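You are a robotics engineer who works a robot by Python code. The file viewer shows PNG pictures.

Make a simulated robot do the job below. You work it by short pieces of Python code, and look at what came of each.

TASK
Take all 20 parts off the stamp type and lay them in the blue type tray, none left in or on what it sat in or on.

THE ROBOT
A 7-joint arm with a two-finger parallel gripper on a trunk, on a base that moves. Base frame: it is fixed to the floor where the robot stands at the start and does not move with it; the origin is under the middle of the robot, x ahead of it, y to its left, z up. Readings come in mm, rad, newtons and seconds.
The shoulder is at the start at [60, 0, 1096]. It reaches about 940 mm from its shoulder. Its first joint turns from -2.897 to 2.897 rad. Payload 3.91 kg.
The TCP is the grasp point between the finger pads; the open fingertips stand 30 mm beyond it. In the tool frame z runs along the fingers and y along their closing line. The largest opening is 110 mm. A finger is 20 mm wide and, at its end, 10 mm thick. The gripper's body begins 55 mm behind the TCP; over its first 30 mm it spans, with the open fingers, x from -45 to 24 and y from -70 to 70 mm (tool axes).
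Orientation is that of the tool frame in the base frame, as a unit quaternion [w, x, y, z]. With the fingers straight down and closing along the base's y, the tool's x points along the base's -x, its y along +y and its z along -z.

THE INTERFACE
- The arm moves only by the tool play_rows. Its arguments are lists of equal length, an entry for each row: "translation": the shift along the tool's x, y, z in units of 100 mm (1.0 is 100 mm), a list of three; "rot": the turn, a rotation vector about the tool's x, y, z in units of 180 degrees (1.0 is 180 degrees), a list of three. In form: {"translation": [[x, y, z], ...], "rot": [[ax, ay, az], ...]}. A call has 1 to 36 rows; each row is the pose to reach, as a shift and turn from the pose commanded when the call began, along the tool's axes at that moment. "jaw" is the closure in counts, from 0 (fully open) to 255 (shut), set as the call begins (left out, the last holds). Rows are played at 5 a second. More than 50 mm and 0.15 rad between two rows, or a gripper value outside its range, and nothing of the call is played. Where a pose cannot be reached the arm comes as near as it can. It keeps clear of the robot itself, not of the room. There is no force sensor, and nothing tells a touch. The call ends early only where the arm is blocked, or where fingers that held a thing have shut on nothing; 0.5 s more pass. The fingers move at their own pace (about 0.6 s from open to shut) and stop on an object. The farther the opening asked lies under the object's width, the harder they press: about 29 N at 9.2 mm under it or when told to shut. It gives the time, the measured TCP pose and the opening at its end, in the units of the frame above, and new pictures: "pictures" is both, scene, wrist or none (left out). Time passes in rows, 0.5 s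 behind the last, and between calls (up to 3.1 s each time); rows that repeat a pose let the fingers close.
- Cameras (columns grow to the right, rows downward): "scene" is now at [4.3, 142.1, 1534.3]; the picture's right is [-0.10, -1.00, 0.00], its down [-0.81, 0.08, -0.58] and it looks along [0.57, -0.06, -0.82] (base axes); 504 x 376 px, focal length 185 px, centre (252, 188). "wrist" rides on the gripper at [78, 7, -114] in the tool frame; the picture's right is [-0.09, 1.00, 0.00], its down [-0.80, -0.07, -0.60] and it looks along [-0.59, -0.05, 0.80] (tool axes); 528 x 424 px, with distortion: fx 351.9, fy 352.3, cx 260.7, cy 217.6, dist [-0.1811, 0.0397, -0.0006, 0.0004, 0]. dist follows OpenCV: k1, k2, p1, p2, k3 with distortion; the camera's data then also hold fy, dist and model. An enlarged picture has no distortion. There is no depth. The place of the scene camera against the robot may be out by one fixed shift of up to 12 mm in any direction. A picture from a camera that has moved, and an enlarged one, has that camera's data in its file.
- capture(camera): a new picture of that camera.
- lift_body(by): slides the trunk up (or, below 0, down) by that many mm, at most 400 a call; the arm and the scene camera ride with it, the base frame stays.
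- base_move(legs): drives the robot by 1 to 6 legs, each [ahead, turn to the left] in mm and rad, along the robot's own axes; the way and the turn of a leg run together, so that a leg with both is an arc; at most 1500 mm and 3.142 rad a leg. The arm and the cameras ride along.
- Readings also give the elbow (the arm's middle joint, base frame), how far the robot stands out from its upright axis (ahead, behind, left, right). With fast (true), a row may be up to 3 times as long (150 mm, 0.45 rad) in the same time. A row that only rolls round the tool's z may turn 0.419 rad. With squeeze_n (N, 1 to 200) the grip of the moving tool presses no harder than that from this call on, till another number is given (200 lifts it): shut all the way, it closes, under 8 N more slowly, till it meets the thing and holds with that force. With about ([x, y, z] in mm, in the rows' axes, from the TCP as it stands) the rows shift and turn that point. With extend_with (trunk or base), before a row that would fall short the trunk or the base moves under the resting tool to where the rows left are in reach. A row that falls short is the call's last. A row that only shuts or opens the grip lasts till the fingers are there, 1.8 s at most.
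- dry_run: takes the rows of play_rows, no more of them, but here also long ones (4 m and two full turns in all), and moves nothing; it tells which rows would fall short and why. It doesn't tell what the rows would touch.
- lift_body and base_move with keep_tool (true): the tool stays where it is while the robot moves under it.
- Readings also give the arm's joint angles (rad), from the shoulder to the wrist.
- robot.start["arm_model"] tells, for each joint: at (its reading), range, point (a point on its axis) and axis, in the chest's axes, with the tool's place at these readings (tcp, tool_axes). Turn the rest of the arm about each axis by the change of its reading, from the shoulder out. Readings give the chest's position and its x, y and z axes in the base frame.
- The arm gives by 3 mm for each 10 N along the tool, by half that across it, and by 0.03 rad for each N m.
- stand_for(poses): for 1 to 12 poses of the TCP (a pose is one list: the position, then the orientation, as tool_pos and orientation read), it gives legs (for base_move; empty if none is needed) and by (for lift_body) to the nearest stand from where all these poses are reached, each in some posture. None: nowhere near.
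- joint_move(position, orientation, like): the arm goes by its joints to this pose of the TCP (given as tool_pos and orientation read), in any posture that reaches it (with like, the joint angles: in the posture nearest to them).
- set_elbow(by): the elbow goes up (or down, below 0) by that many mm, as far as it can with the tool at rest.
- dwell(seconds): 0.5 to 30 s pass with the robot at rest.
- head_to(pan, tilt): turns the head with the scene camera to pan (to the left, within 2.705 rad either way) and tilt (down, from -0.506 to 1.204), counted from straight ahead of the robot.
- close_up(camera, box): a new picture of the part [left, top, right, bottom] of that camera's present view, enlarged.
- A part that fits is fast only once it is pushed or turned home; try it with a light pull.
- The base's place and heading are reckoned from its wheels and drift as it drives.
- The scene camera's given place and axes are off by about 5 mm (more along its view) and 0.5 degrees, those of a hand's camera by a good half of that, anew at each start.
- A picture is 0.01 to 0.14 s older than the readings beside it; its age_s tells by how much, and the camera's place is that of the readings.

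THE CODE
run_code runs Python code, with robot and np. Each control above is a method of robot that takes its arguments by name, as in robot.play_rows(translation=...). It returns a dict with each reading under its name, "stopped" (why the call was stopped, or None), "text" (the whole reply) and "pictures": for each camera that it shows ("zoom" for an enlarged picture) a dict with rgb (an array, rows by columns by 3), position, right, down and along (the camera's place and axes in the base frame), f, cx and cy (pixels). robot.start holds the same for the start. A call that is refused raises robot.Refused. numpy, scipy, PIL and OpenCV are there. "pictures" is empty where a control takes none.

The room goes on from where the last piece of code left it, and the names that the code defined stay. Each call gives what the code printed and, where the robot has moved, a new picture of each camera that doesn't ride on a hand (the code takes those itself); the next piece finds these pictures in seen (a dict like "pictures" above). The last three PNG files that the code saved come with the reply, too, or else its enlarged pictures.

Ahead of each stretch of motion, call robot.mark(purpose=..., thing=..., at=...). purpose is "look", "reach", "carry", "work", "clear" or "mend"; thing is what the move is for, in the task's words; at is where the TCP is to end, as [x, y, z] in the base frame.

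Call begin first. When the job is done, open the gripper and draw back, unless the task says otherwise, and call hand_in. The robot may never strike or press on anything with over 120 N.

Request:
begin()

```text
The code runs in /workdir/runs/start0.
time_s: 0.0
tool_pos: [195.0, -363.2, 1138.8]
orientation: [0.001, -0.001, 1.0, -0.001]
finger_gap: 109.8
joint angles: [1.031, 0.059, -0.192, 1.998, 0.014, 1.086, -1.229]
elbow: [84.5, -52.6, 1474.4]
trunk travel left (down, up): [-541.0, 69.0]
robot x, y, heading: [-0.2, -0.6, -0.001]
stands out: [255.0, 258.0, 258.0, 433.0]
chest position: [0.3, 0.5, 1095.6]
chest axes: [[1.0, 0.0, 0.0], [0.0, 1.0, 0.0], [0.0, 0.0, 1.0]]
head pan, tilt: [-0.096, 0.956]
at 0 s; pictures: scene
```

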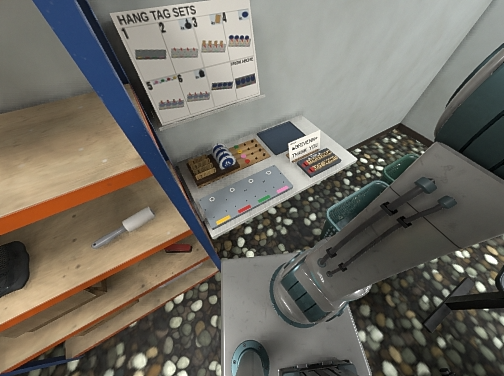

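```python
print({k:v for k,v in robot.start.items() if k not in('pictures',)})
r=robot.close_up(camera="scene",box=[170,105,360,245])
r=robot.close_up(camera="scene",box=[275,125,355,185])
r=robot.close_up(camera="scene",box=[100,0,280,135])
```

```text
{'stopped': None, 'text': 'time_s: 0.0\ntool_pos: [195.0, -363.2, 1138.8]\norientation: [0.001, -0.001, 1.0, -0.001]\nfinger_gap: 109.8\njoint angles: [1.031, 0.059, -0.192, 1.998, 0.014, 1.086, -1.229]\nelbow: [84.5, -52.6, 1474.4]\ntrunk travel left (down, up): [-541.0, 69.0]\nrobot x, y, heading: [-0.2, -0.6, -0.001]\nstands out: [255.0, 258.0, 258.0, 433.0]\nchest position: [0.3, 0.5, 1095.6]\nchest axes: [[1.0, 0.0, 0.0], [0.0, 1.0, 0.0], [0.0, 0.0, 1.0]]\nhead pan, tilt: [-0.096, 0.956]', 'time_s': 0.0, 'tool_pos': [195.0, -363.2, 1138.8], 'orientation': [0.001, -0.001, 1.0, -0.001], 'finger_gap': 109.8, 'joint angles': [1.031, 0.059, -0.192, 1.998, 0.014, 1.086, -1.229], 'elbow': [84.5, -52.6, 1474.4], 'trunk travel left (down, up)': [-541.0, 69.0], 'robot x, y, heading': [-0.2, -0.6, -0.001], 'stands out': [255.0, 258.0, 258.0, 433.0], 'chest position': [0.3, 0.5, 1095.6], 'chest axes': [[1.0, 0.0, 0.0], [0.0, 1.0, 0.0], [0.0, 0.0, 1.0]], 'head pan, tilt': [-0.096, 0.956], 'arm_model': {'at': [1.03184, 0.05917, -0.19111, 1.99788, 0.01326, 1.08507, -1.22941], 'range': [[-2.86234, 2.86234], [-1.46608, 2.05949], [-2.56563, 2.56563], [0.03491, 2.56563], [-2.86234, 2.86234], [-2.00713, 2.00713], [-3.00197, 3.00197]], 'point': [[60.0, 0.0, -159.9], [60.0, 0.0, 0.1], [63.5, -5.8, 113.9], [84.4, -54.7, 377.2], [124.0, -164.5, 358.4], [194.6, -362.8, 247.4], [194.7, -362.9, 177.4]], 'axis': [[0.0, 0.0, -1.0], [0.8582, 0.5132, 0.0], [0.0303, -0.0507, 0.9983], [0.94, 0.3411, -0.0112], [0.2968, -0.8334, -0.4663], [0.9421, 0.3353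, 0.0005], [0.0007, -0.0004, -1.0]], 'slides': [False, False, False, False, False, False, False], 'tcp': [194.8, -362.9, 42.4], 'tool_axes': [[-1.0, -0.0005, -0.0007], [-0.0005, 1.0, -0.0004], [0.0007, -0.0004, -1.0]]}}
at 0 s; pictures: 002_zoom.png, 003_zoom.png, 004_zoom.png
```

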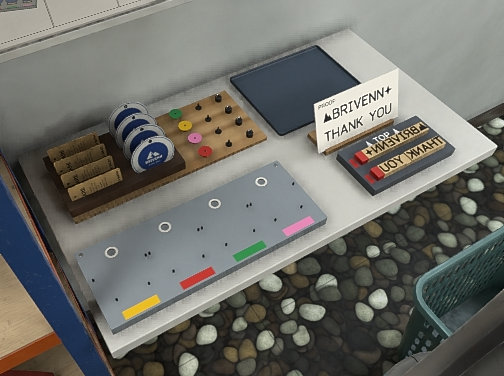

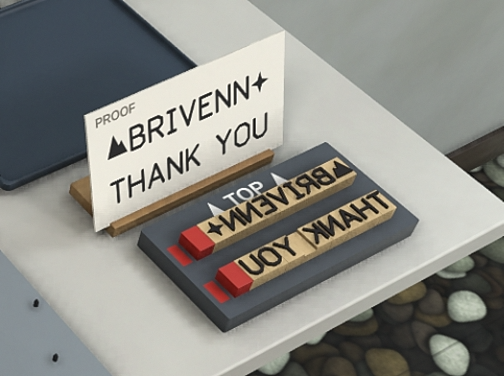

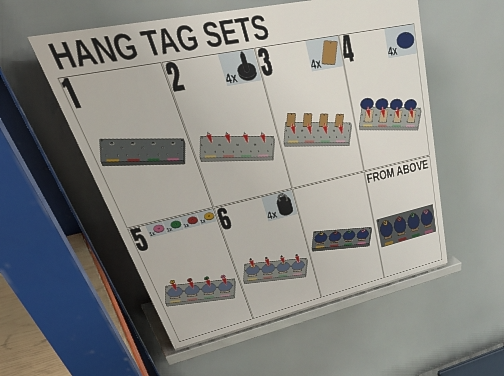

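```python
r=robot.close_up(camera="scene",box=[294,145,346,184]); z1=r['pictures']['zoom']
print({k:v for k,v in z1.items() if k!='rgb'})
r=robot.close_up(camera="scene",box=[250,115,320,167]); z2=r['pictures']['zoom']
r=robot.capture(camera="wrist"); w=r['pictures']['wrist']
print({k:v for k,v in w.items() if k!='rgb'})
r=robot.capture(camera="scene"); s0=r['pictures']['scene']
print({k:v for k,v in s0.items() if k!='rgb'})
from PIL import Image
Image.fromarray(z1['rgb']).resize((1008,752),Image.LANCZOS).save('a.png')
Image.fromarray(z2['rgb']).resize((1008,752),Image.LANCZOS).save('b.png')
Image.fromarray(w['rgb']).save('c.png')
```

```text
{'position': array([   4.3,  142.1, 1534.3]), 'right': array([-0.0959, -0.9954,  0.    ]), 'down': array([-0.8135,  0.0784, -0.5762]), 'along': array([ 0.5735, -0.0552, -0.8173]), 'f': 1782.4, 'cx': -403.6, 'cy': 414.6, 'age_s': 0.031}
{'position': array([ 116.9, -355. , 1251.8]), 'right': array([ 0.0891,  0.9961, -0.0018]), 'down': array([ 0.8015, -0.0706,  0.5938]), 'along': array([ 0.5913, -0.0544, -0.8047]), 'f': 351.9, 'cx': 260.7, 'cy': 217.6, 'fy': 352.3, 'dist': array([-0.1811,  0.0397, -0.0006,  0.0004,  0.    ]), 'model': 'radial', 'age_s': 0.042}
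{'position': array([   4.3,  142.1, 1534.3]), 'right': array([-0.0959, -0.9954,  0.    ]), 'down': array([-0.8135,  0.0784, -0.5762]), 'along': array([ 0.5735, -0.0552, -0.8173]), 'f': 184.9, 'cx': 252.0, 'cy': 188.0, 'age_s': 0.031}
at 0 s; pictures: a.png, b.png, c.png
```

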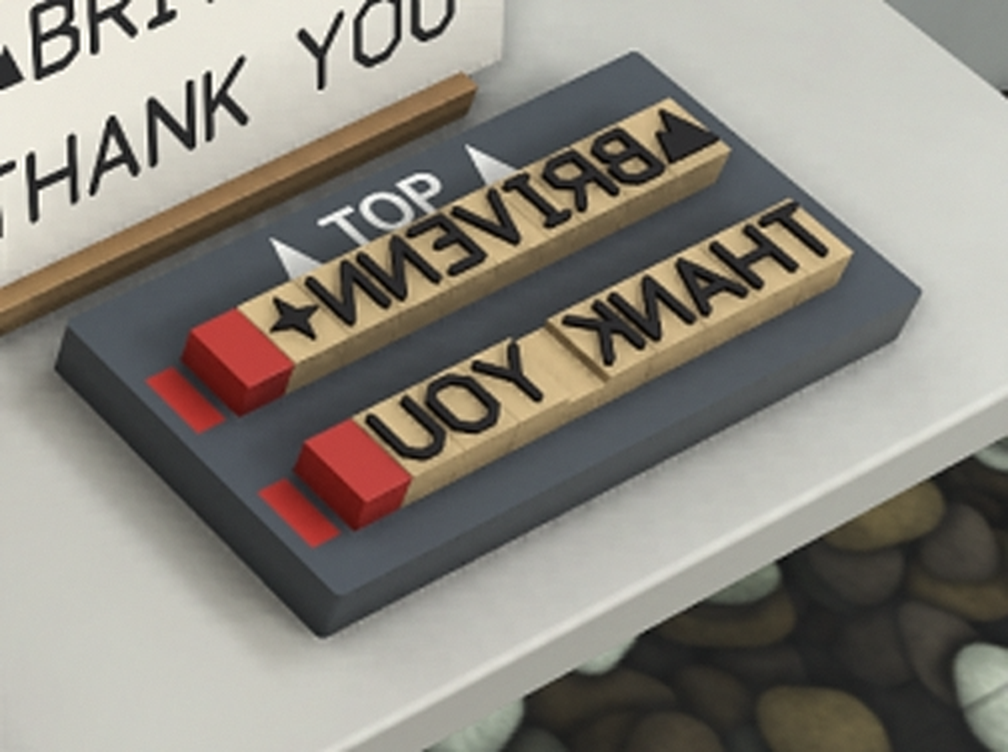

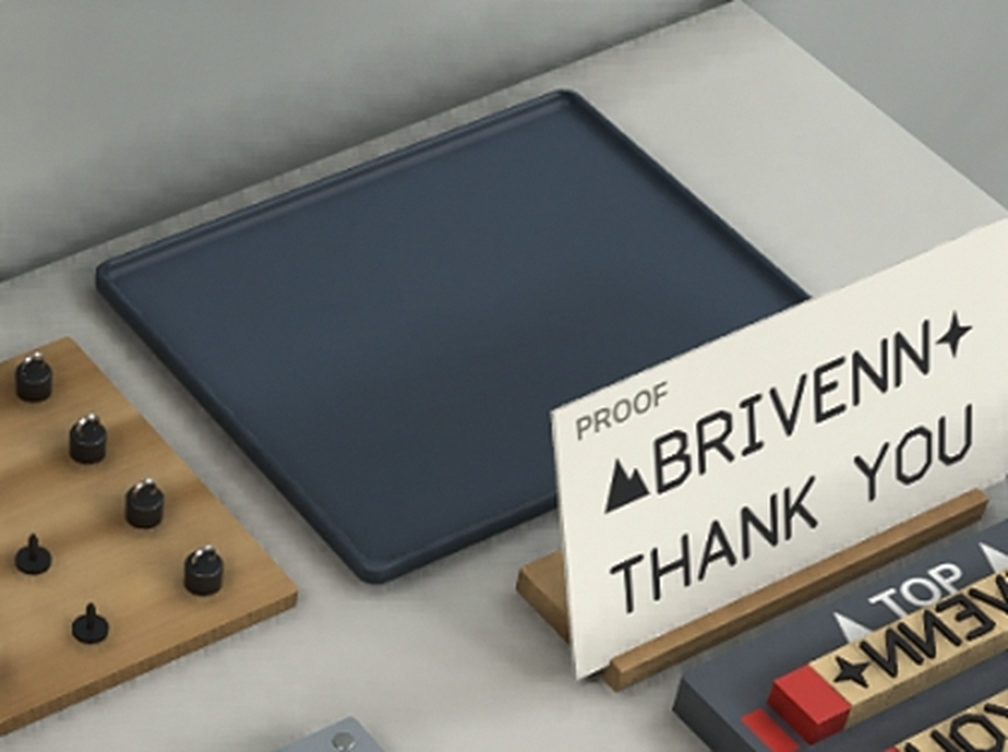

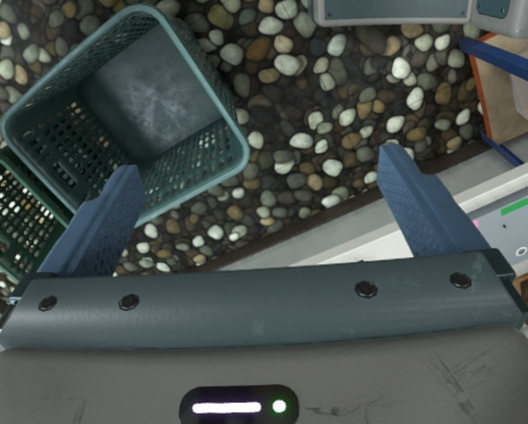

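```python
r=robot.close_up(camera="wrist",box=[428,150,528,270]); wz=r['pictures']['zoom']
print({k:v for k,v in wz.items() if k!='rgb'}, wz['rgb'].shape)
r=robot.close_up(camera="scene",box=[235,160,305,212]); z3=r['pictures']['zoom']
def sv(p,name,k=2):
    im=Image.fromarray(p['rgb']); im.resize((im.width*k,im.height*k),Image.LANCZOS).save(name)
sv(wz,'a.png'); sv(z3,'b.png'); sv(s0,'c.png')
```

```text
{'position': array([ 116.9, -355. , 1251.8]), 'right': array([ 0.0891,  0.9961, -0.0018]), 'down': array([ 0.8015, -0.0706,  0.5938]), 'along': array([ 0.5913, -0.0544, -0.8047]), 'f': 1103.2, 'cx': -484.0, 'cy': 239.0, 'age_s': 0.042} (425, 528, 3)
at 0 s; pictures: a.png, b.png, c.png
```

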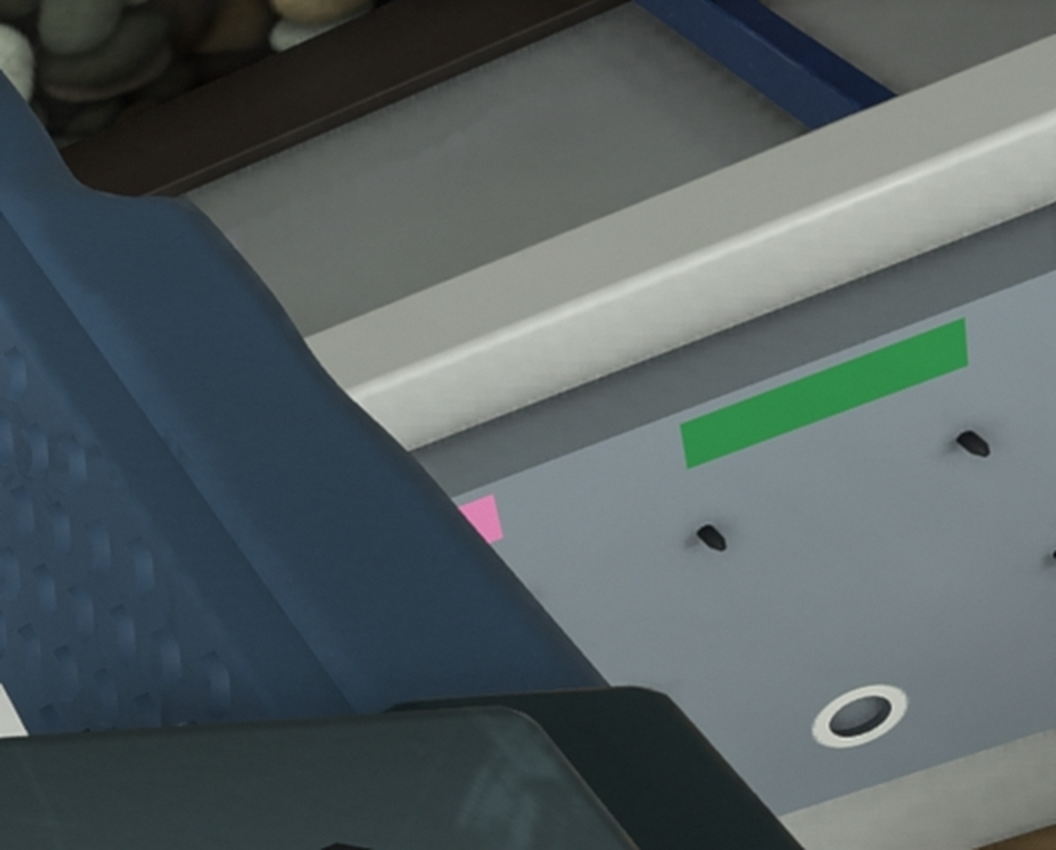

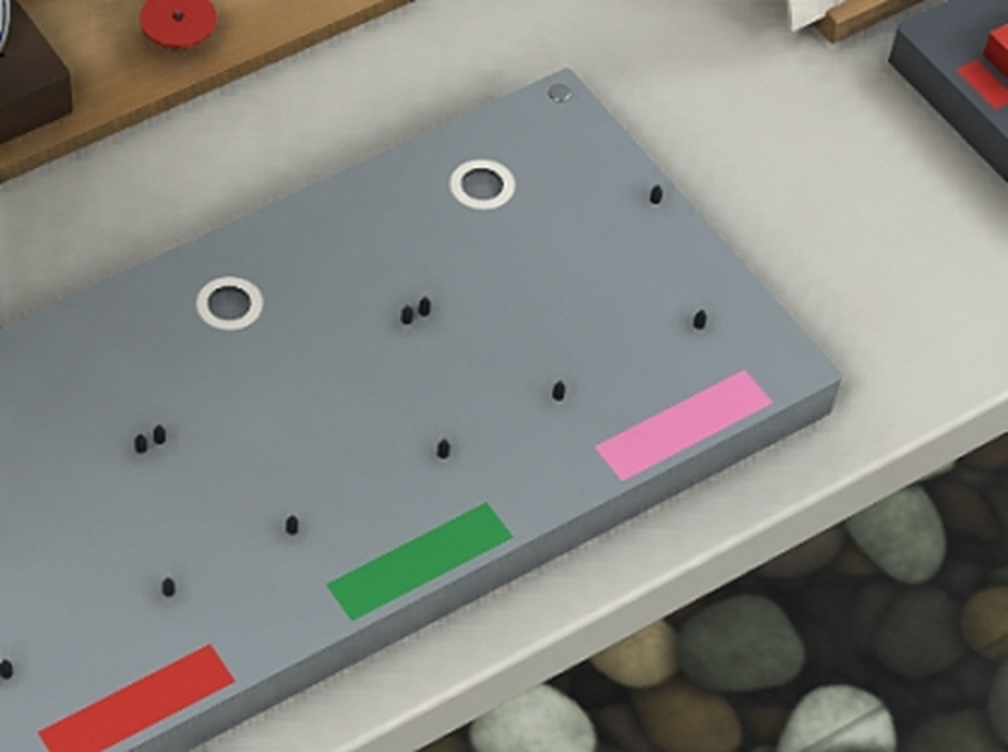

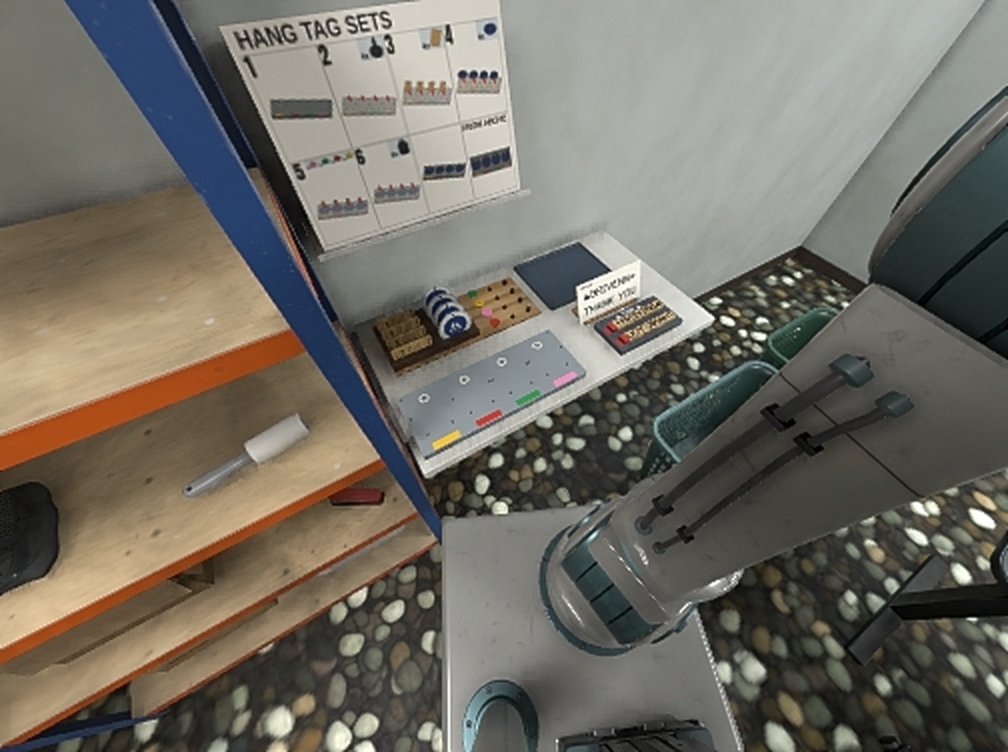

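```python
import cv2
def ray(p,u,v,k=1):
    u=(u+0.5)/k-0.5; v=(v+0.5)/k-0.5
    if 'dist' in p and p.get('dist') is not None:
        K=np.array([[p['f'],0,p['cx']],[0,p['fy'],p['cy']],[0,0,1]])
        x,y=cv2.undistortPointsIter(np.array([[[u,v]]],float),K,np.array(p['dist']),None,None,(3,100,1e-9))[0,0]
    else:
        x=(u-p['cx'])/p['f']; y=(v-p['cy'])/p['f']
    d=np.array(p['along'])+x*np.array(p['right'])+y*np.array(p['down'])
    return np.array(p['position'],float),d/np.linalg.norm(d)
def tri(*rays):
    A=np.zeros((3,3));b=np.zeros(3)
    for o,d in rays:
        M=np.eye(3)-np.outer(d,d);A+=M;b+=M@o
    X=np.linalg.solve(A,b)
    return X,[round(float(np.linalg.norm(np.cross(X-o,d))),2) for o,d in rays]
def onz(r,z):
    o,d=r;return o+d*(z-o[2])/d[2]
def proj(p,X,k=1):
    X=np.array(X,float)-p['position']
    z=X@p['along'];x=X@p['right']/z;y=X@p['down']/z
    if p.get('dist') is not None:
        k1,k2,p1,p2,k3=p['dist'];r2=x*x+y*y;s=1+k1*r2+k2*r2*r2+k3*r2**3
        x,y=x*s+2*p1*x*y+p2*(r2+2*x*x),y*s+p1*(r2+2*y*y)+2*p2*x*y
    u=x*p['f']+p['cx'];v=y*p.get('fy',p['f'])+p['cy']
    return np.stack([(u+0.5)*k-0.5,(v+0.5)*k-0.5],-1)
np.set_printoptions(precision=2,suppress=True)
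for a,b in [((680,424),(513,537)),((688,468),(488,502)),((965,318),(352,620)),((968,364),(327,584)),((860,715),(229,302)),((493,494),(621,481))]:
    print(tri(ray(wz,*a,2),ray(z3,*b,2)))
```

```text
(array([453.45,  12.54, 814.23]), [2.9, 2.9])
(array([466.91,  18.64, 814.82]), [2.74, 2.74])
(array([427.81,  67.64, 814.47]), [3.0, 3.0])
(array([441.49,  73.95, 814.41]), [2.81, 2.81])
(array([556.62,  94.26, 813.52]), [2.56, 2.56])
(array([471.38, -25.79, 814.11]), [2.83, 2.83])
at 0 s; pictures: none, as the robot has not moved
```

```python
print('board top corner',onz(ray(z3,840,376,2),814),'bottom',[onz(ray(z3,831,413,2),z) for z in (800,795,790)])
zt=796
print('table corners',[onz(ray(s0,*p,2),zt) for p in [(427,474),(713,318),(603,231),(352,330)]])
print('stamp bottom',[onz(ray(z1,*p,2),zt) for p in [(56,369),(322,638),(895,340)]])
for z in (810,815,820): print('stamp top',z,[onz(ray(z1,*p,2),z) for p in [(68,324),(337,594),(922,291),(636,51)]])
print('tray',[onz(ray(z2,*p,2),zt+8) for p in [(95,272),(368,580),(568,86)]])
print('card bottom',onz(ray(z2,578,680,2),zt+5))
print('card top', [onz(ray(z2,552,410,2),z) for z in (880,890,900,910)])
print('wall base',[onz(ray(s0,*p,2),0) for p in [(705,305),(800,258),(870,290)]])
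print('rack post base',onz(ray(s0,440,545,2),0))
for z in (250,300,350,400): print('basket',z,[onz(ray(s0,*p,2),z) for p in [(655,422),(760,363),(768,340),(825,308)]],[onz(ray(w,*p),z) for p in [(248,160),(150,4),(2,125)]])
```

```text
board top corner [ 502.61 -105.2   814.  ] bottom [array([ 497.48, -103.54,  800.  ]), array([ 500.84, -105.22,  795.  ]), array([ 504.2 , -106.89,  790.  ])]
table corners [array([293.09, 274.7 , 796.  ]), array([ 663.27, -497.25,  796.  ]), array([1089.43, -296.91,  796.  ]), array([713.35, 484.49, 796.  ])]
stamp bottom [array([ 655.72, -162.25,  796.  ]), array([ 555.35, -209.61,  796.  ]), array([ 643.9 , -399.15,  796.  ])]
stamp top 810 [array([ 659.49, -163.71,  810.  ]), array([ 558.79, -210.88,  810.  ]), array([ 648.95, -403.19,  810.  ]), array([ 750.55, -355.66,  810.  ])]
stamp top 815 [array([ 654.96, -161.6 ,  815.  ]), array([ 554.96, -208.45,  815.  ]), array([ 644.5 , -399.43,  815.  ]), array([ 745.4 , -352.22,  815.  ])]
stamp top 820 [array([ 650.44, -159.49,  820.  ]), array([ 551.13, -206.01,  820.  ]), array([ 640.05, -395.66,  820.  ]), array([ 740.25, -348.79,  820.  ])]
tray [array([916.76,  26.31, 804.  ]), array([725.47, -57.91, 804.  ]), array([1024.99, -200.39,  804.  ])]
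card bottom [ 669.2  -128.07  801.  ]
card top [array([ 729.22, -118.03,  880.  ]), array([ 718.14, -114.06,  890.  ]), array([ 707.06, -110.08,  900.  ]), array([ 695.98, -106.11,  910.  ])]
wall base [array([ 1479.7 , -1183.88,     0.  ]), array([ 1841.47, -1981.68,     0.  ]), array([ 1508.21, -2234.84,     0.  ])]
rack post base [316.25 361.11   0.  ]
basket 250 [array([ 632.4 , -509.54,  250.  ]), array([  870.33, -1060.8 ,   250.  ]), array([  993.09, -1162.1 ,   250.  ]), array([ 1163.  , -1543.18,   250.  ])] [array([ 623.68, -442.66,  250.  ]), array([ 139.97, -648.74,  250.  ]), array([  401.79, -1238.24,   250.  ])]
basket 300 [array([ 607.94, -484.17,  300.  ]), array([  836.62, -1013.97,   300.  ]), array([  954.6 , -1111.32,   300.  ]), array([ 1117.89, -1477.57,   300.  ])] [array([ 598.39, -438.28,  300.  ]), array([ 138.82, -634.08,  300.  ]), array([  387.57, -1194.16,   300.  ])]
basket 350 [array([ 583.49, -458.8 ,  350.  ]), array([ 802.9 , -967.14,  350.  ]), array([  916.1 , -1060.55,   350.  ]), array([ 1072.78, -1411.96,   350.  ])] [array([ 573.09, -433.91,  350.  ]), array([ 137.67, -619.42,  350.  ]), array([  373.35, -1150.08,   350.  ])]
basket 400 [array([ 559.04, -433.43,  400.  ]), array([ 769.18, -920.31,  400.  ]), array([  877.61, -1009.77,   400.  ]), array([ 1027.67, -1346.35,   400.  ])] [array([ 547.8 , -429.53,  400.  ]), array([ 136.51, -604.76,  400.  ]), array([  359.13, -1106.  ,   400.  ])]
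at 0 s; pictures: none, as the robot has not moved
```

```python
th=np.radians(25.1); D=np.array([np.cos(th),np.sin(th),0]); L=np.array([-np.sin(th),np.cos(th),0])
def dl(X): X=np.array(X); return np.array([X@D,X@L,X[2]])
def xyz(d,l,z): return d*D+l*L+np.array([0,0,z])
print('holder',[dl(onz(ray(z1,*p,2),815)) for p in [(68,324),(337,594),(922,291),(636,51)]])
print('red bottom',[dl(onz(ray(z1,*p,2),815)) for p in [(182,355),(238,416),(284,391),(294,466),(358,530),(404,505)]])
for z in (826,829,832):
  print('red top',[dl(onz(ray(z1,*p,2),z)) for p in [(193,331),(246,390),(291,362),(238,305),(305,441),(366,504),(411,478),(352,414)]])
print('row ends',[dl(onz(ray(z1,*p,2),829)) for p in [(671,97),(729,148),(792,199),(853,252)]])
print('tray',[dl(onz(ray(z2,*p,2),zt+8)) for p in [(95,272),(368,580),(568,86)]])
print('card bottom',dl(onz(ray(z2,578,680,2),zt+5)),'top', [dl(onz(ray(z2,552,410,2),z)) for z in (880,890,900,910)])
from scipy.spatial.transform import Rotation as Rot
def Rdown(xdir):
    x=np.array(xdir,float);x/=np.linalg.norm(x);z=np.array([0,0,-1.]);y=np.cross(z,x);return np.stack([x,y,z],1)
def quat(R):
    q=Rot.from_matrix(R).as_quat();return [float(q[3]),float(q[0]),float(q[1]),float(q[2])]
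for sgn in (1,-1):
    q=quat(Rdown(sgn*L))
    ps=[list(map(float,xyz(*p)))+q for p in [(450,-440,850),(450,-620,850),(490,-620,960),(780,-400,840),(780,-590,840),(780,-590,960)]]
    print(robot.stand_for(poses=ps)['text'])
r=robot.close_up(camera="scene",box=[180,170,400,335]); z4=r['pictures']['zoom']; sv(z4,'a.png')
r=robot.close_up(camera="wrist",box=[264,0,528,212]); wz2=r['pictures']['zoom']; sv(wz2,'b.png')
```

```text
holder [array([ 524.56, -424.17,  815.  ]), array([ 414.13, -424.18,  815.  ]), array([ 414.21, -635.11,  815.  ]), array([ 525.6 , -635.16,  815.  ])]
red bottom [array([ 499.69, -443.67,  815.  ]), array([ 474.77, -442.31,  815.  ]), array([ 475.41, -458.9 ,  815.  ]), array([ 453.45, -443.53,  815.  ]), array([ 427.85, -443.32,  815.  ]), array([ 428.23, -459.53,  815.  ])]
red top [array([ 498.34, -443.15,  826.  ]), array([ 474.55, -441.47,  826.  ]), array([ 476.2 , -458.44,  826.  ]), array([ 499.57, -459.86,  826.  ]), array([ 452.71, -443.05,  826.  ]), array([ 427.95, -442.29,  826.  ]), array([ 428.75, -458.38,  826.  ]), array([ 453.66, -460.05,  826.  ])]
red top [array([ 496.5 , -440.73,  829.  ]), array([ 472.81, -439.06,  829.  ]), array([ 474.45, -455.96,  829.  ]), array([ 497.73, -457.37,  829.  ]), array([ 451.06, -440.63,  829.  ]), array([ 426.41, -439.88,  829.  ]), array([ 427.21, -455.9 ,  829.  ]), array([ 452.01, -457.57,  829.  ])]
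red top [array([ 494.66, -438.32,  832.  ]), array([ 471.08, -436.66,  832.  ]), array([ 472.7 , -453.48,  832.  ]), array([ 495.88, -454.89,  832.  ]), array([ 449.42, -438.22,  832.  ]), array([ 424.87, -437.47,  832.  ]), array([ 425.67, -453.42,  832.  ]), array([ 450.36, -455.08,  832.  ])]
row ends [array([ 497.6 , -615.49,  829.  ]), array([ 474.25, -614.87,  829.  ]), array([ 450.73, -615.45,  829.  ]), array([ 427.48, -614.99,  829.  ])]
tray [array([ 841.35, -365.07,  804.  ]), array([ 632.4 , -360.18,  804.  ]), array([ 843.19, -616.27,  804.  ])]
card bottom [ 551.68 -399.85  801.  ] top [array([ 610.29, -416.22,  880.  ]), array([ 601.94, -407.92,  890.  ]), array([ 593.59, -399.62,  900.  ]), array([ 585.25, -391.32,  910.  ])]
legs: [[0.0, 0.166], [456.2, 0.0], [0.0, 0.096]]
by: 0.0
legs: [[0.0, 0.166], [456.2, 0.0], [0.0, 0.096]]
by: 0.0
at 0 s; pictures: scene, a.png, b.png
```

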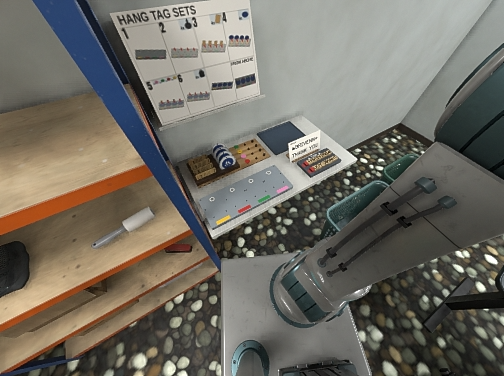

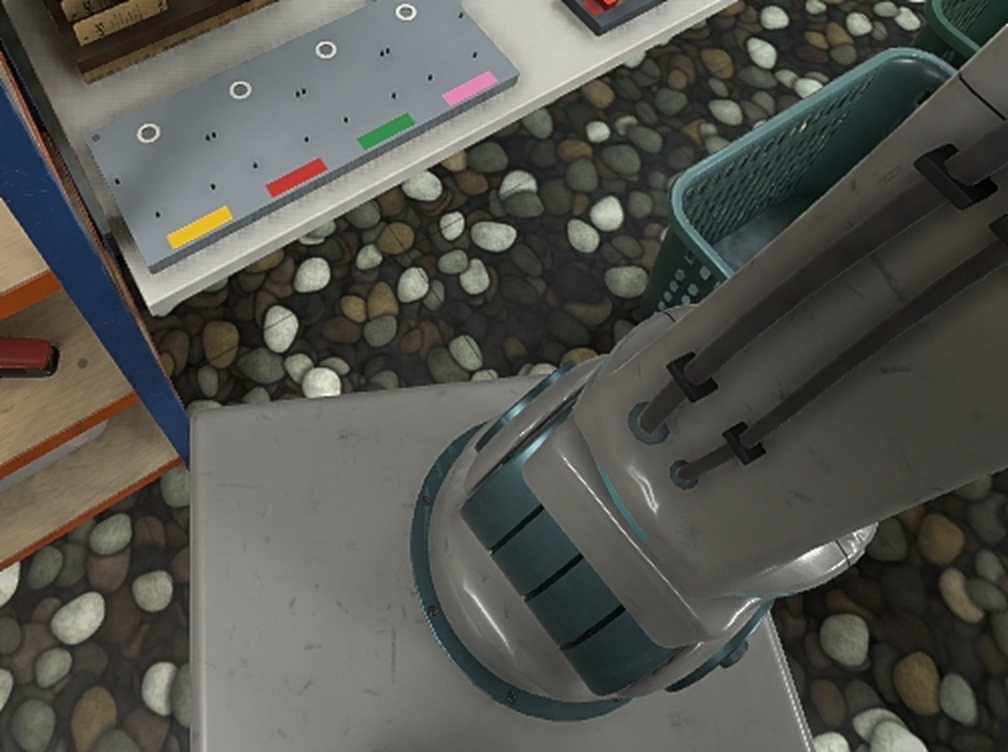

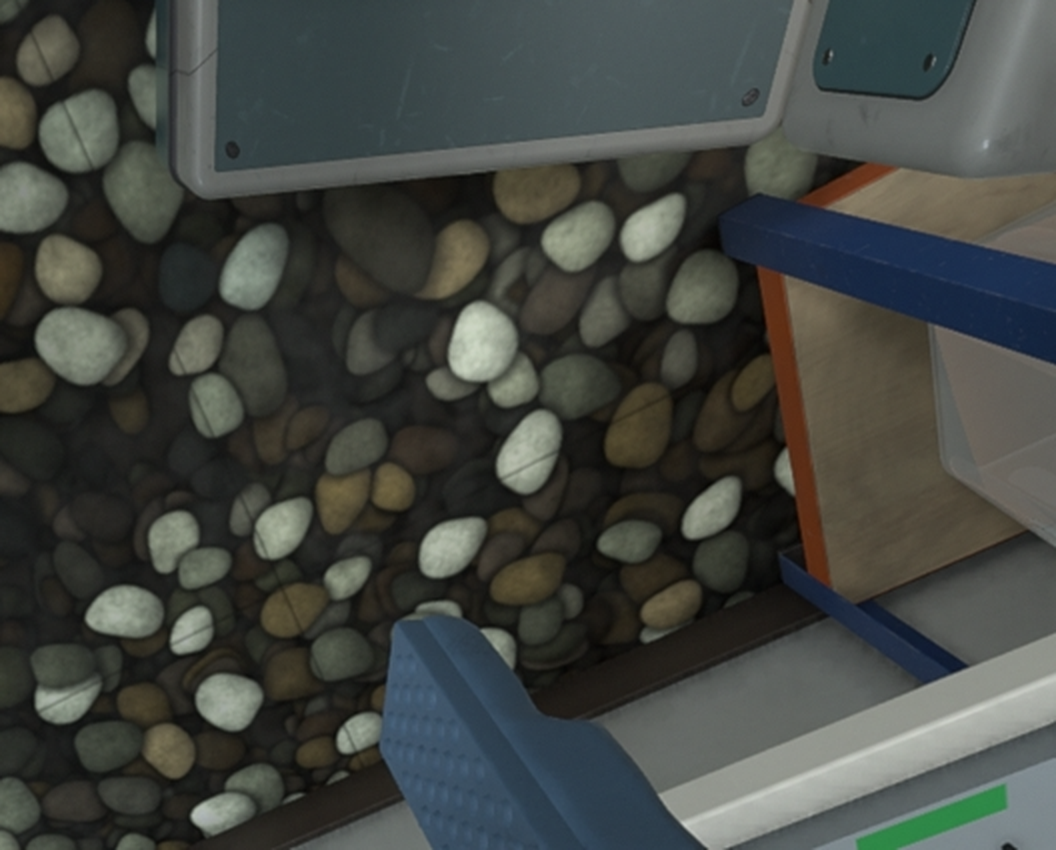

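```python
def onplane(r,n,c):
    o,d=r;n=np.array(n,float);return o+d*(c-o@n)/(d@n)
print('slab top FL',onz(ray(z4,192,412,2),936),'right edge',onz(ray(z4,775,625,2),936),onz(ray(z4,808,745,2),936))
for y in (-125,-135): print('slab FR top/bottom',onplane(ray(wz2,985,175,2),[0,1,0],y),onplane(ray(wz2,785,138,2),[0,1,0],y))
print('base FR top',onplane(ray(wz2,200,195,2),[0,1,0],-250), 'FL',onplane(ray(wz2,775,135,2),[0,1,0],250))
print('post',[ (onz(ray(wz2,*p,2),0),dl(onz(ray(wz2,*p,2),0))) for p in [(720,215),(723,252),(780,552)]])
print('table edge',[dl(onz(ray(z4,*p,2),796)) for p in [(152,307),(600,62)]])
print('table edge wrist',dl(onz(ray(wz,700,252,2),796)),dl(onplane(ray(wz,700,178,2),D,382)))
print('basket corner',tri(ray(z4,675,180,2),ray(w,248,165)))
X,_=tri(ray(z4,675,180,2),ray(w,248,165))
print([dl(onz(ray(w,*p),X[2])) for p in [(248,145),(205,78),(160,12)]])
print('ledge',[dl(onplane(ray(s0,*p,2),D,840)) for p in [(528,191),(320,260),(497,0)]])
```

```text
slab top FL [159.95 222.45 936.  ] right edge [   3.92 -124.19  936.  ] [ -52.39 -120.09  936.  ]
slab FR top/bottom [ 168.5  -125.    934.87] [ 167.51 -125.    848.72]
slab FR top/bottom [ 166.26 -135.    948.65] [ 165.31 -135.    866.25]
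base FR top [ 206.31 -250.    530.89] FL [249.13 250.   176.75]
post [(array([332.45, 317.63,   0.  ]), array([435.79, 146.61,   0.  ])), (array([364.88, 329.35,   0.  ]), array([470.13, 143.47,   0.  ])), (array([677.91, 477.54,   0.  ]), array([816.47, 144.87,   0.  ]))]
table edge [array([381.18, 127.43, 796.  ]), array([ 386.5 , -404.26,  796.  ])]
table edge wrist [ 387.02 -163.66  796.  ] [ 382.   -152.83  777.47]
basket corner (array([ 559.1 , -430.24,  413.66]), [2.97, 2.97])
[array([ 271.01, -594.76,  413.66]), array([  71.06, -591.96,  413.66]), array([-105.36, -593.27,  413.66])]
ledge [array([ 840.  , -402.14, 1032.31]), array([ 840.  ,  130.92, 1026.59]), array([ 840.  , -317.05, 1387.91])]
at 0 s; pictures: none, as the robot has not moved
```

```python
legs=[[0,-0.94],[245,0.45]]
x=y=h=0
for s,t in legs:
    c=s*np.sinc(t/2/np.pi); x+=c*np.cos(h+t/2); y+=c*np.sin(h+t/2); h+=t
tcp=np.array([x,y,0])+Rot.from_rotvec([0,0,h]).apply([195,-363,1139])
print(dl([x,y,0]),np.degrees(h-th),tcp)
robot.mark(purpose="reach",thing="stamp type",at=[float(v) for v in tcp])
r=robot.base_move(legs=legs); print(r['text']); last=r; s1=r['pictures']['scene']
sv(s1,'a.png')
```

```text
[  98.55 -222.05    0.  ] -53.17493196141034 [ 184.66 -571.33 1139.  ]
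time_s: 4.5
tool_pos: [192.9, -574.2, 1139.2]
orientation: [0.0, 0.241, 0.971, 0.0]
finger_gap: 109.8
joint angles: [1.031, 0.059, -0.192, 1.998, 0.014, 1.086, -1.23]
elbow: [241.1, -249.3, 1476.0]
trunk travel left (down, up): [-541.0, 69.0]
robot x, y, heading: [194.1, -162.6, -0.485]
stands out: [253.0, 250.0, 258.0, 433.0]
chest position: [190.8, -162.8, 1096.8]
chest axes: [[0.8839, -0.4676, -0.0004], [0.4676, 0.8839, 0.0], [0.0004, -0.0002, 1.0]]
head pan, tilt: [-0.096, 0.956]
at 4 s; pictures: scene, a.png
```

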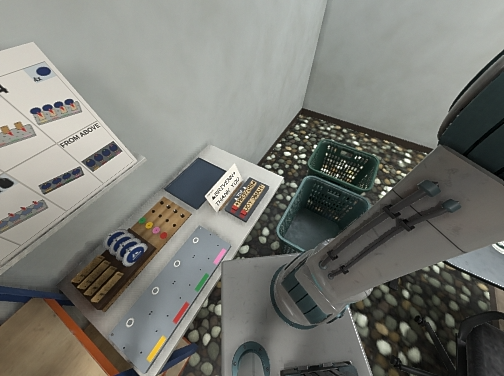

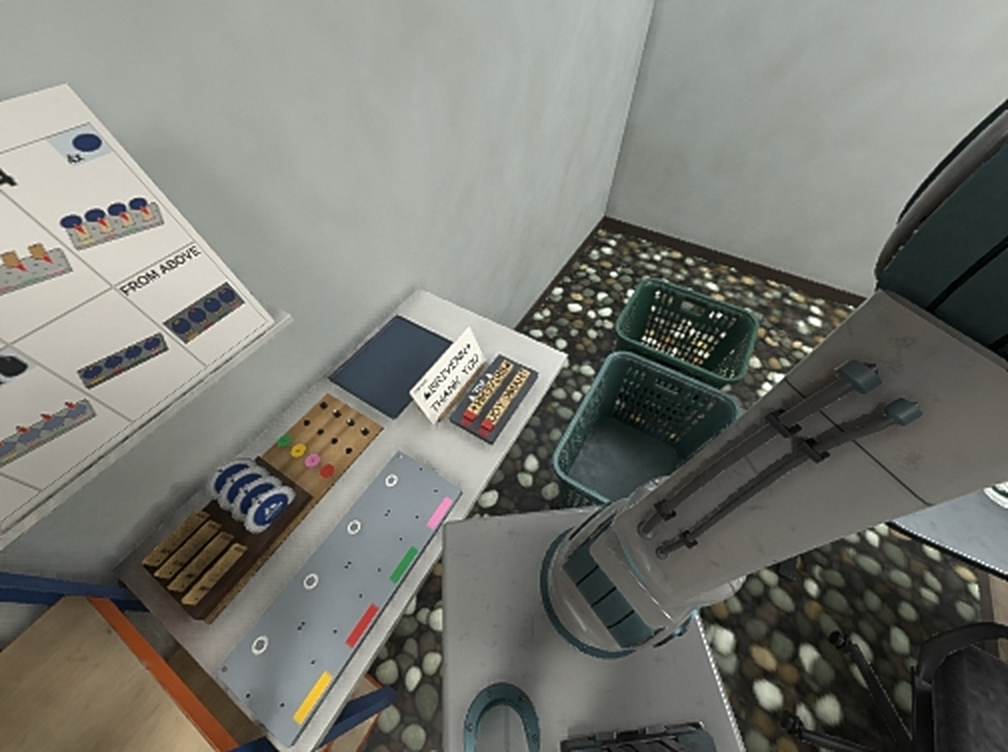

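```python
z5=robot.close_up(camera="scene",box=[212,172,282,224])['pictures']['zoom']; sv(z5,'a.png',3)
z6=robot.close_up(camera="scene",box=[130,135,260,232])['pictures']['zoom']; sv(z6,'b.png',3)
print(dl(z5['position']))
```

```text
[ 219.76 -145.9  1534.3 ]
at 4 s; pictures: a.png, b.png
```

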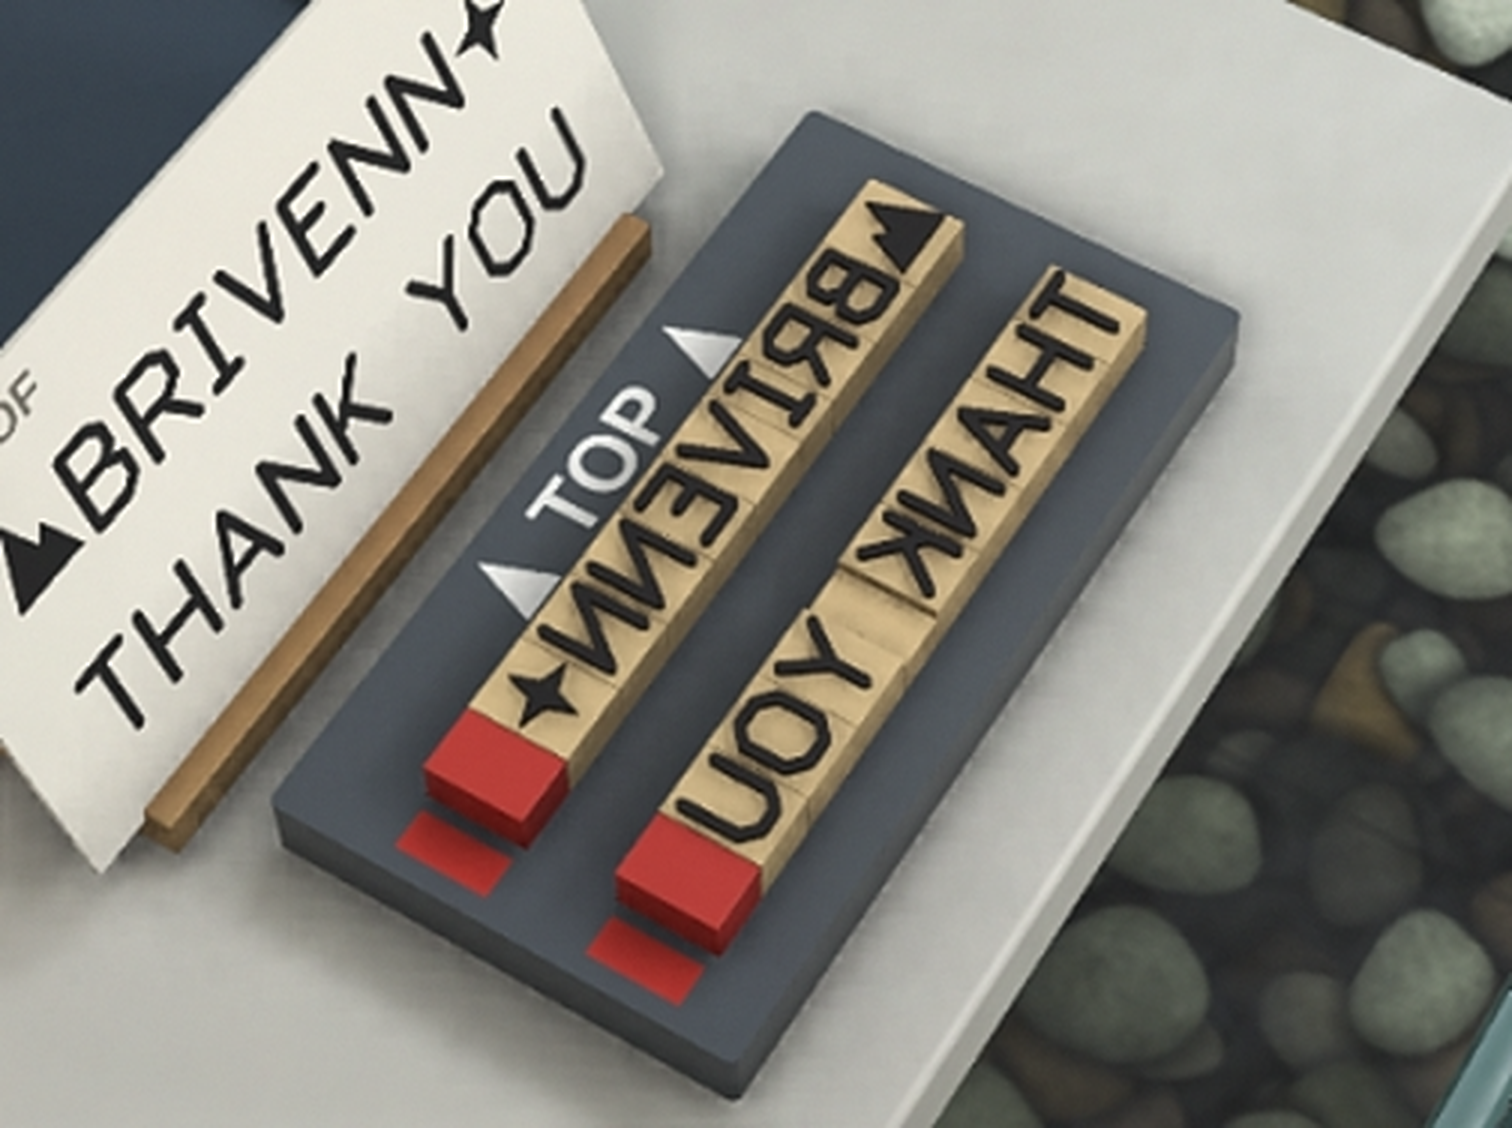

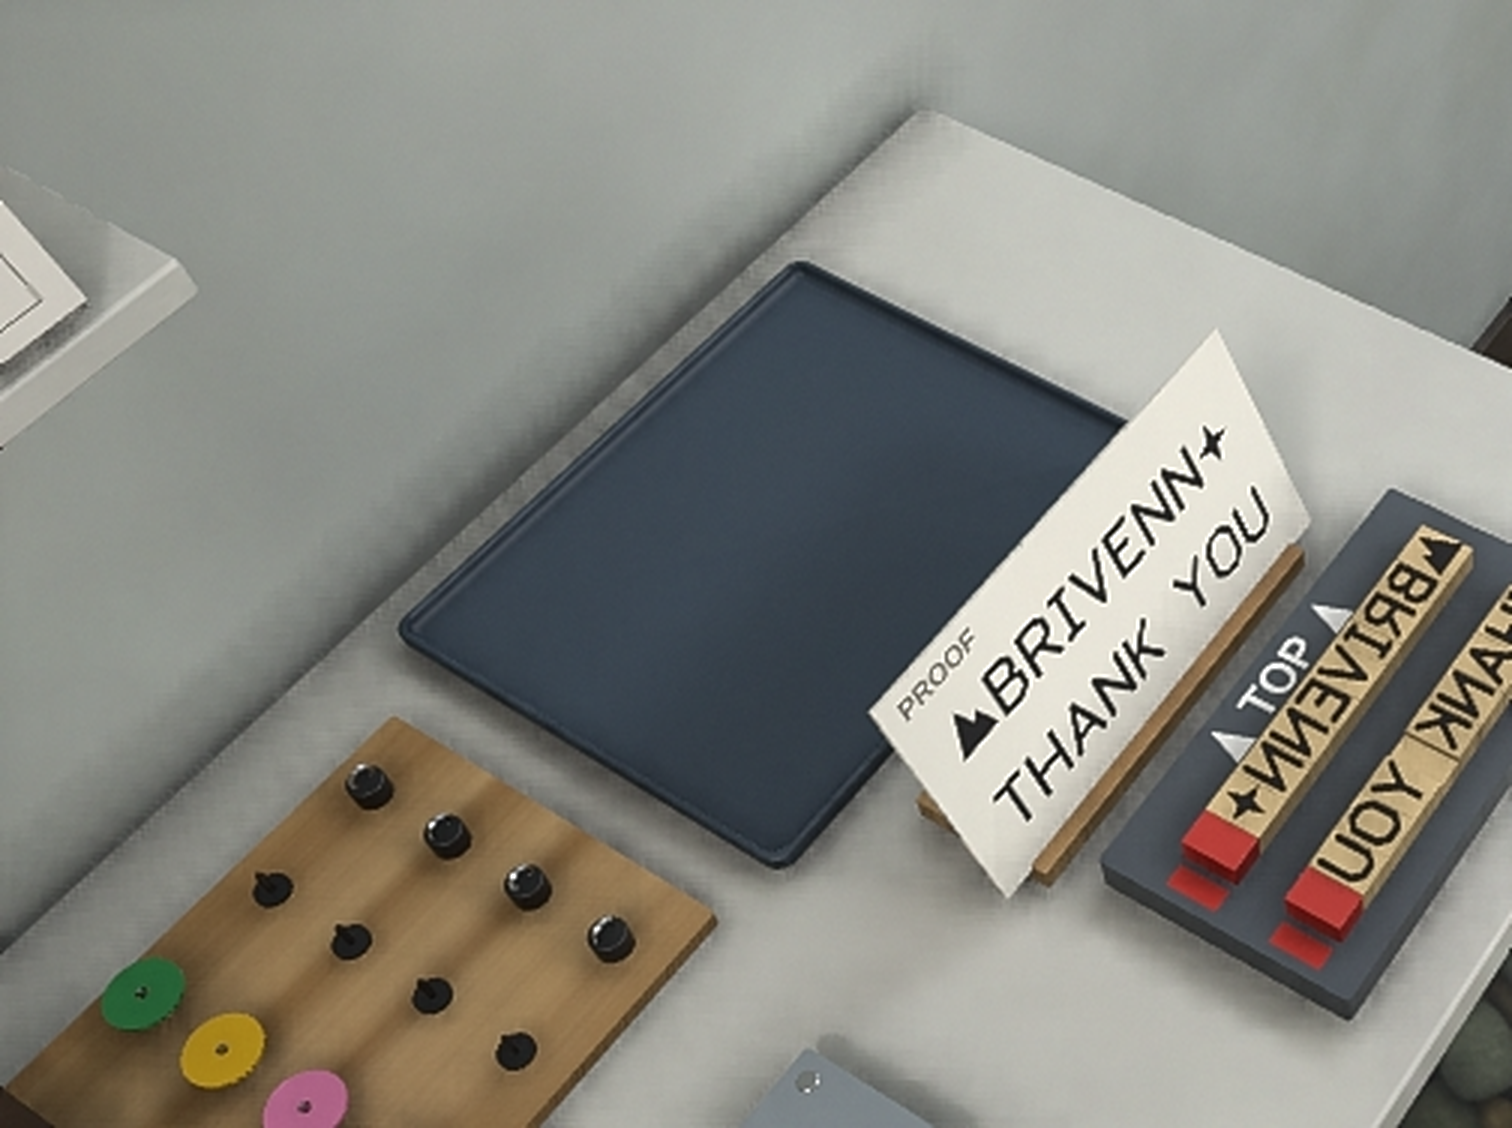

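```python
def T2(name,*rs):
    X,e=tri(*rs);print(name,dl(X),e);return dl(X)
for a,b in [((68,324),(273,800)),((337,594),(737,1063)),((922,291),(1241,314)),((636,51),(812,109))]: T2('holder',ray(z1,*a,2),ray(z5,*b,3))
for a,b in [((193,331),(424,767)),((246,390),(525,821)),((291,362),(567,762)),((238,305),(469,709)),((305,441),(615,871)),((366,504),(721,928)),((411,478),(762,866)),((352,414),(658,811)),((671,97),(872,179)),((729,148),(964,223)),((792,199),(1052,264)),((853,252),(1146,310))]: T2('top',ray(z1,*a,2),ray(z5,*b,3))
T2('card top',ray(z2,552,410,2),ray(z6,868,712,3));T2('card bot',ray(z2,578,680,2),ray(z6,1006,897,3))
for a,b in [((95,272),(398,630)),((368,576),(778,866)),((568,86),(800,259))]: T2('tray',ray(z2,*a,2),ray(z6,*b,3))
T2('ledge',ray(s0,528,190,2),ray(z6,178,258,3))
T2('table back',ray(s0,603,231,2),ray(z6,925,110,3))
print('card top right',dl(onz(ray(z6,1217,329,3),900)))
```

```text
holder [ 522.19 -416.72  823.44] [3.07, 3.07]
holder [ 412.38 -417.14  822.87] [2.3, 2.3]
holder [ 414.25 -627.59  820.41] [3.2, 3.2]
holder [ 523.63 -625.16  823.07] [3.5, 3.5]
top [ 495.29 -433.76  836.22] [3.34, 3.34]
top [ 473.6  -435.77  831.87] [2.61, 2.61]
top [ 472.76 -449.46  835.74] [2.39, 2.39]
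top [ 494.49 -448.07  838.94] [3.0, 3.0]
top [ 450.93 -435.01  834.47] [3.08, 3.08]
top [ 427.57 -436.49  831.72] [2.82, 2.82]
top [ 427.83 -451.73  832.61] [2.74, 2.74]
top [ 450.03 -449.16  837.67] [3.02, 3.02]
top [ 496.5  -606.8   835.84] [3.43, 3.43]
top [ 473.97 -607.98  834.17] [3.08, 3.08]
top [ 451.88 -609.65  832.77] [3.7, 3.7]
top [ 428.87 -610.03  831.99] [3.43, 3.43]
card top [ 584.39 -386.41  915.21] [3.18, 3.18]
card bot [ 546.23 -388.85  814.82] [3.69, 3.69]
tray [ 828.05 -353.97  820.24] [3.04, 3.04]
tray [ 628.94 -353.83  814.46] [2.68, 2.68]
tray [ 824.42 -595.19  824.66] [2.64, 2.64]
ledge [ 732.19 -327.57 1105.53] [1.11, 1.11]
table back [ 851.19 -715.59  809.27] [4.01, 4.01]
card top right [ 595.6  -604.35  900.  ]
at 4 s; pictures: none, as the robot has not moved
```

```python
def Rof(r):
    q=r['orientation'];return Rot.from_quat([q[1],q[2],q[3],q[0]]).as_matrix()
cmdP=np.array(last['tool_pos'],float);cmdR=Rof(last)
log=[]
def rows_for(Ps,Rs):
    tr=[[float(v) for v in cmdR.T@(np.array(p)-cmdP)/100] for p in Ps]
    ro=[[float(v) for v in Rot.from_matrix(cmdR.T@R).as_rotvec()/np.pi] for R in Rs]
    return tr,ro
def play(Ps,Rs=None,**kw):
    global cmdP,cmdR,last
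    if Rs is None: Rs=[cmdR]*len(Ps)
    tr,ro=rows_for(Ps,Rs)
    r=robot.play_rows(translation=tr,rot=ro,**kw); last=r
    if r['stopped']:
        print('STOPPED',r['text']); cmdP=np.array(r['tool_pos'],float);cmdR=Rof(r)
    else:
        cmdP=np.array(Ps[-1],float);cmdR=Rs[-1]
    log.append((cmdP.copy(),cmdR.copy(),np.array(r['tool_pos']),Rof(r),r['finger_gap']))
    print('t',r['time_s'],'at',dl(r['tool_pos']),'err',dl(np.array(r['tool_pos'])-cmdP),'rot mrad',dl(Rot.from_matrix(Rof(r)@cmdR.T).as_rotvec()*1000),'gap',r['finger_gap'])
    return r
def jaw(mm): return int(round(255*(1-mm/110)))
def ease(n,a=0.3):
    t=np.linspace(0,1,1001);v=np.minimum(1,np.minimum(t/a,(1-t)/a));s=np.cumsum(v);s/=s[-1]
    return np.interp(np.arange(1,n+1)/n,t,s)
def slerp(R0,R1,s): return R0@Rot.from_rotvec(s*Rot.from_matrix(R0.T@R1).as_rotvec()).as_matrix()
RG=Rdown(L)
sh=np.array(last['chest position'])+60*np.array(last['chest axes'][0])
goal=xyz(440,-441,935)
a0=cmdP-sh;a1=goal-sh
r0,r1=np.hypot(*a0[:2]),np.hypot(*a1[:2]);t0,t1=np.arctan2(a0[1],a0[0]),np.arctan2(a1[1],a1[0])
S=ease(19)
Ps=[sh+np.array([(r0+(r1-r0)*s)*np.cos(t0+(t1-t0)*s),(r0+(r1-r0)*s)*np.sin(t0+(t1-t0)*s),a0[2]+(a1[2]-a0[2])*s**1.5]) for s in S]
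Rs=[slerp(cmdR,RG,s) for s in S]
print(np.linalg.norm(np.diff([cmdP]+Ps,axis=0),axis=1).max())
tr,ro=rows_for(Ps,Rs);dr=robot.dry_run(translation=tr,rot=ro);print(dr['text'])
tr,ro=rows_for([goal,xyz(440,-610,848),xyz(770,-590,970),xyz(770,-590,840)],[RG]*4);print(robot.dry_run(translation=tr,rot=ro)['text'])
```

```text
47.98452369972151
every row is in reach
would fall short: row 1 (row 1: joint 4 at its end (1 is at the shoulder); short by 250.0 mm and 0.279 rad; another posture of the arm reaches the last pose; with extend_with the robot looks for a place from which the rows are in reach)
at 4 s; pictures: scene
```

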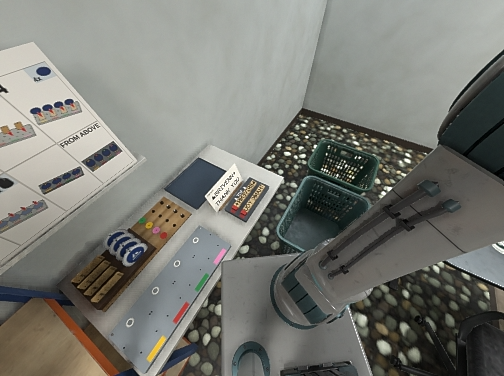

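```python
ex=[xyz(440,-441,846),xyz(440,-441,970),xyz(770,-590,970),xyz(770,-590,840),xyz(680,-440,840),xyz(440,-610,848)]
tr,ro=rows_for(Ps+ex,Rs+[RG]*len(ex));print(robot.dry_run(translation=tr,rot=ro)['text'])
print(dl(sh))
```

```text
every row is in reach
[ 139.85 -276.27 1096.78]
at 4 s; pictures: scene
```

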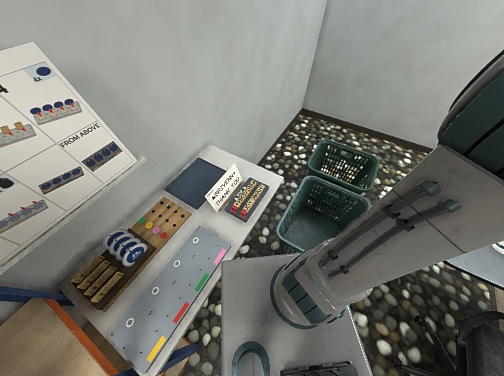

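```python
F=lambda X:[float(v) for v in X]
robot.mark(purpose="reach",thing="red stop of the stamp type, near row",at=F(xyz(440,-443,850)))
r=play(Ps,Rs,jaw=jaw(35),pictures="both");print(r['text'])
w1=r['pictures']['wrist'];r_w1=r;sv(w1,'a.png',2)
z7=robot.close_up(camera="scene",box=[170,110,350,245])['pictures']['zoom']; sv(z7,'b.png',2)
```

```text
t 8.7 at [ 440.85 -439.84  934.6 ] err [ 0.85  1.16 -0.4 ] rot mrad [0.61 2.76 3.86] gap 35.2
time_s: 8.7
tool_pos: [585.8, -211.3, 934.6]
orientation: [-0.001, 0.535, 0.845, -0.001]
finger_gap: 35.2
joint angles: [-0.182, 0.353, 0.272, 2.368, -0.22, 0.445, 1.281]
elbow: [402.0, -232.4, 1442.2]
joints allow a turn about the tool's z of: [2.967, -5.236]
trunk travel left (down, up): [-541.0, 69.0]
robot x, y, heading: [194.1, -162.6, -0.485]
stands out: [433.0, 250.0, 258.0, 258.0]
chest position: [190.6, -162.5, 1096.8]
chest axes: [[0.8839, -0.4676, 0.0], [0.4676, 0.8839, -0.0002], [0.0001, 0.0002, 1.0]]
head pan, tilt: [-0.096, 0.956]
at 9 s; pictures: scene, a.png, b.png
```

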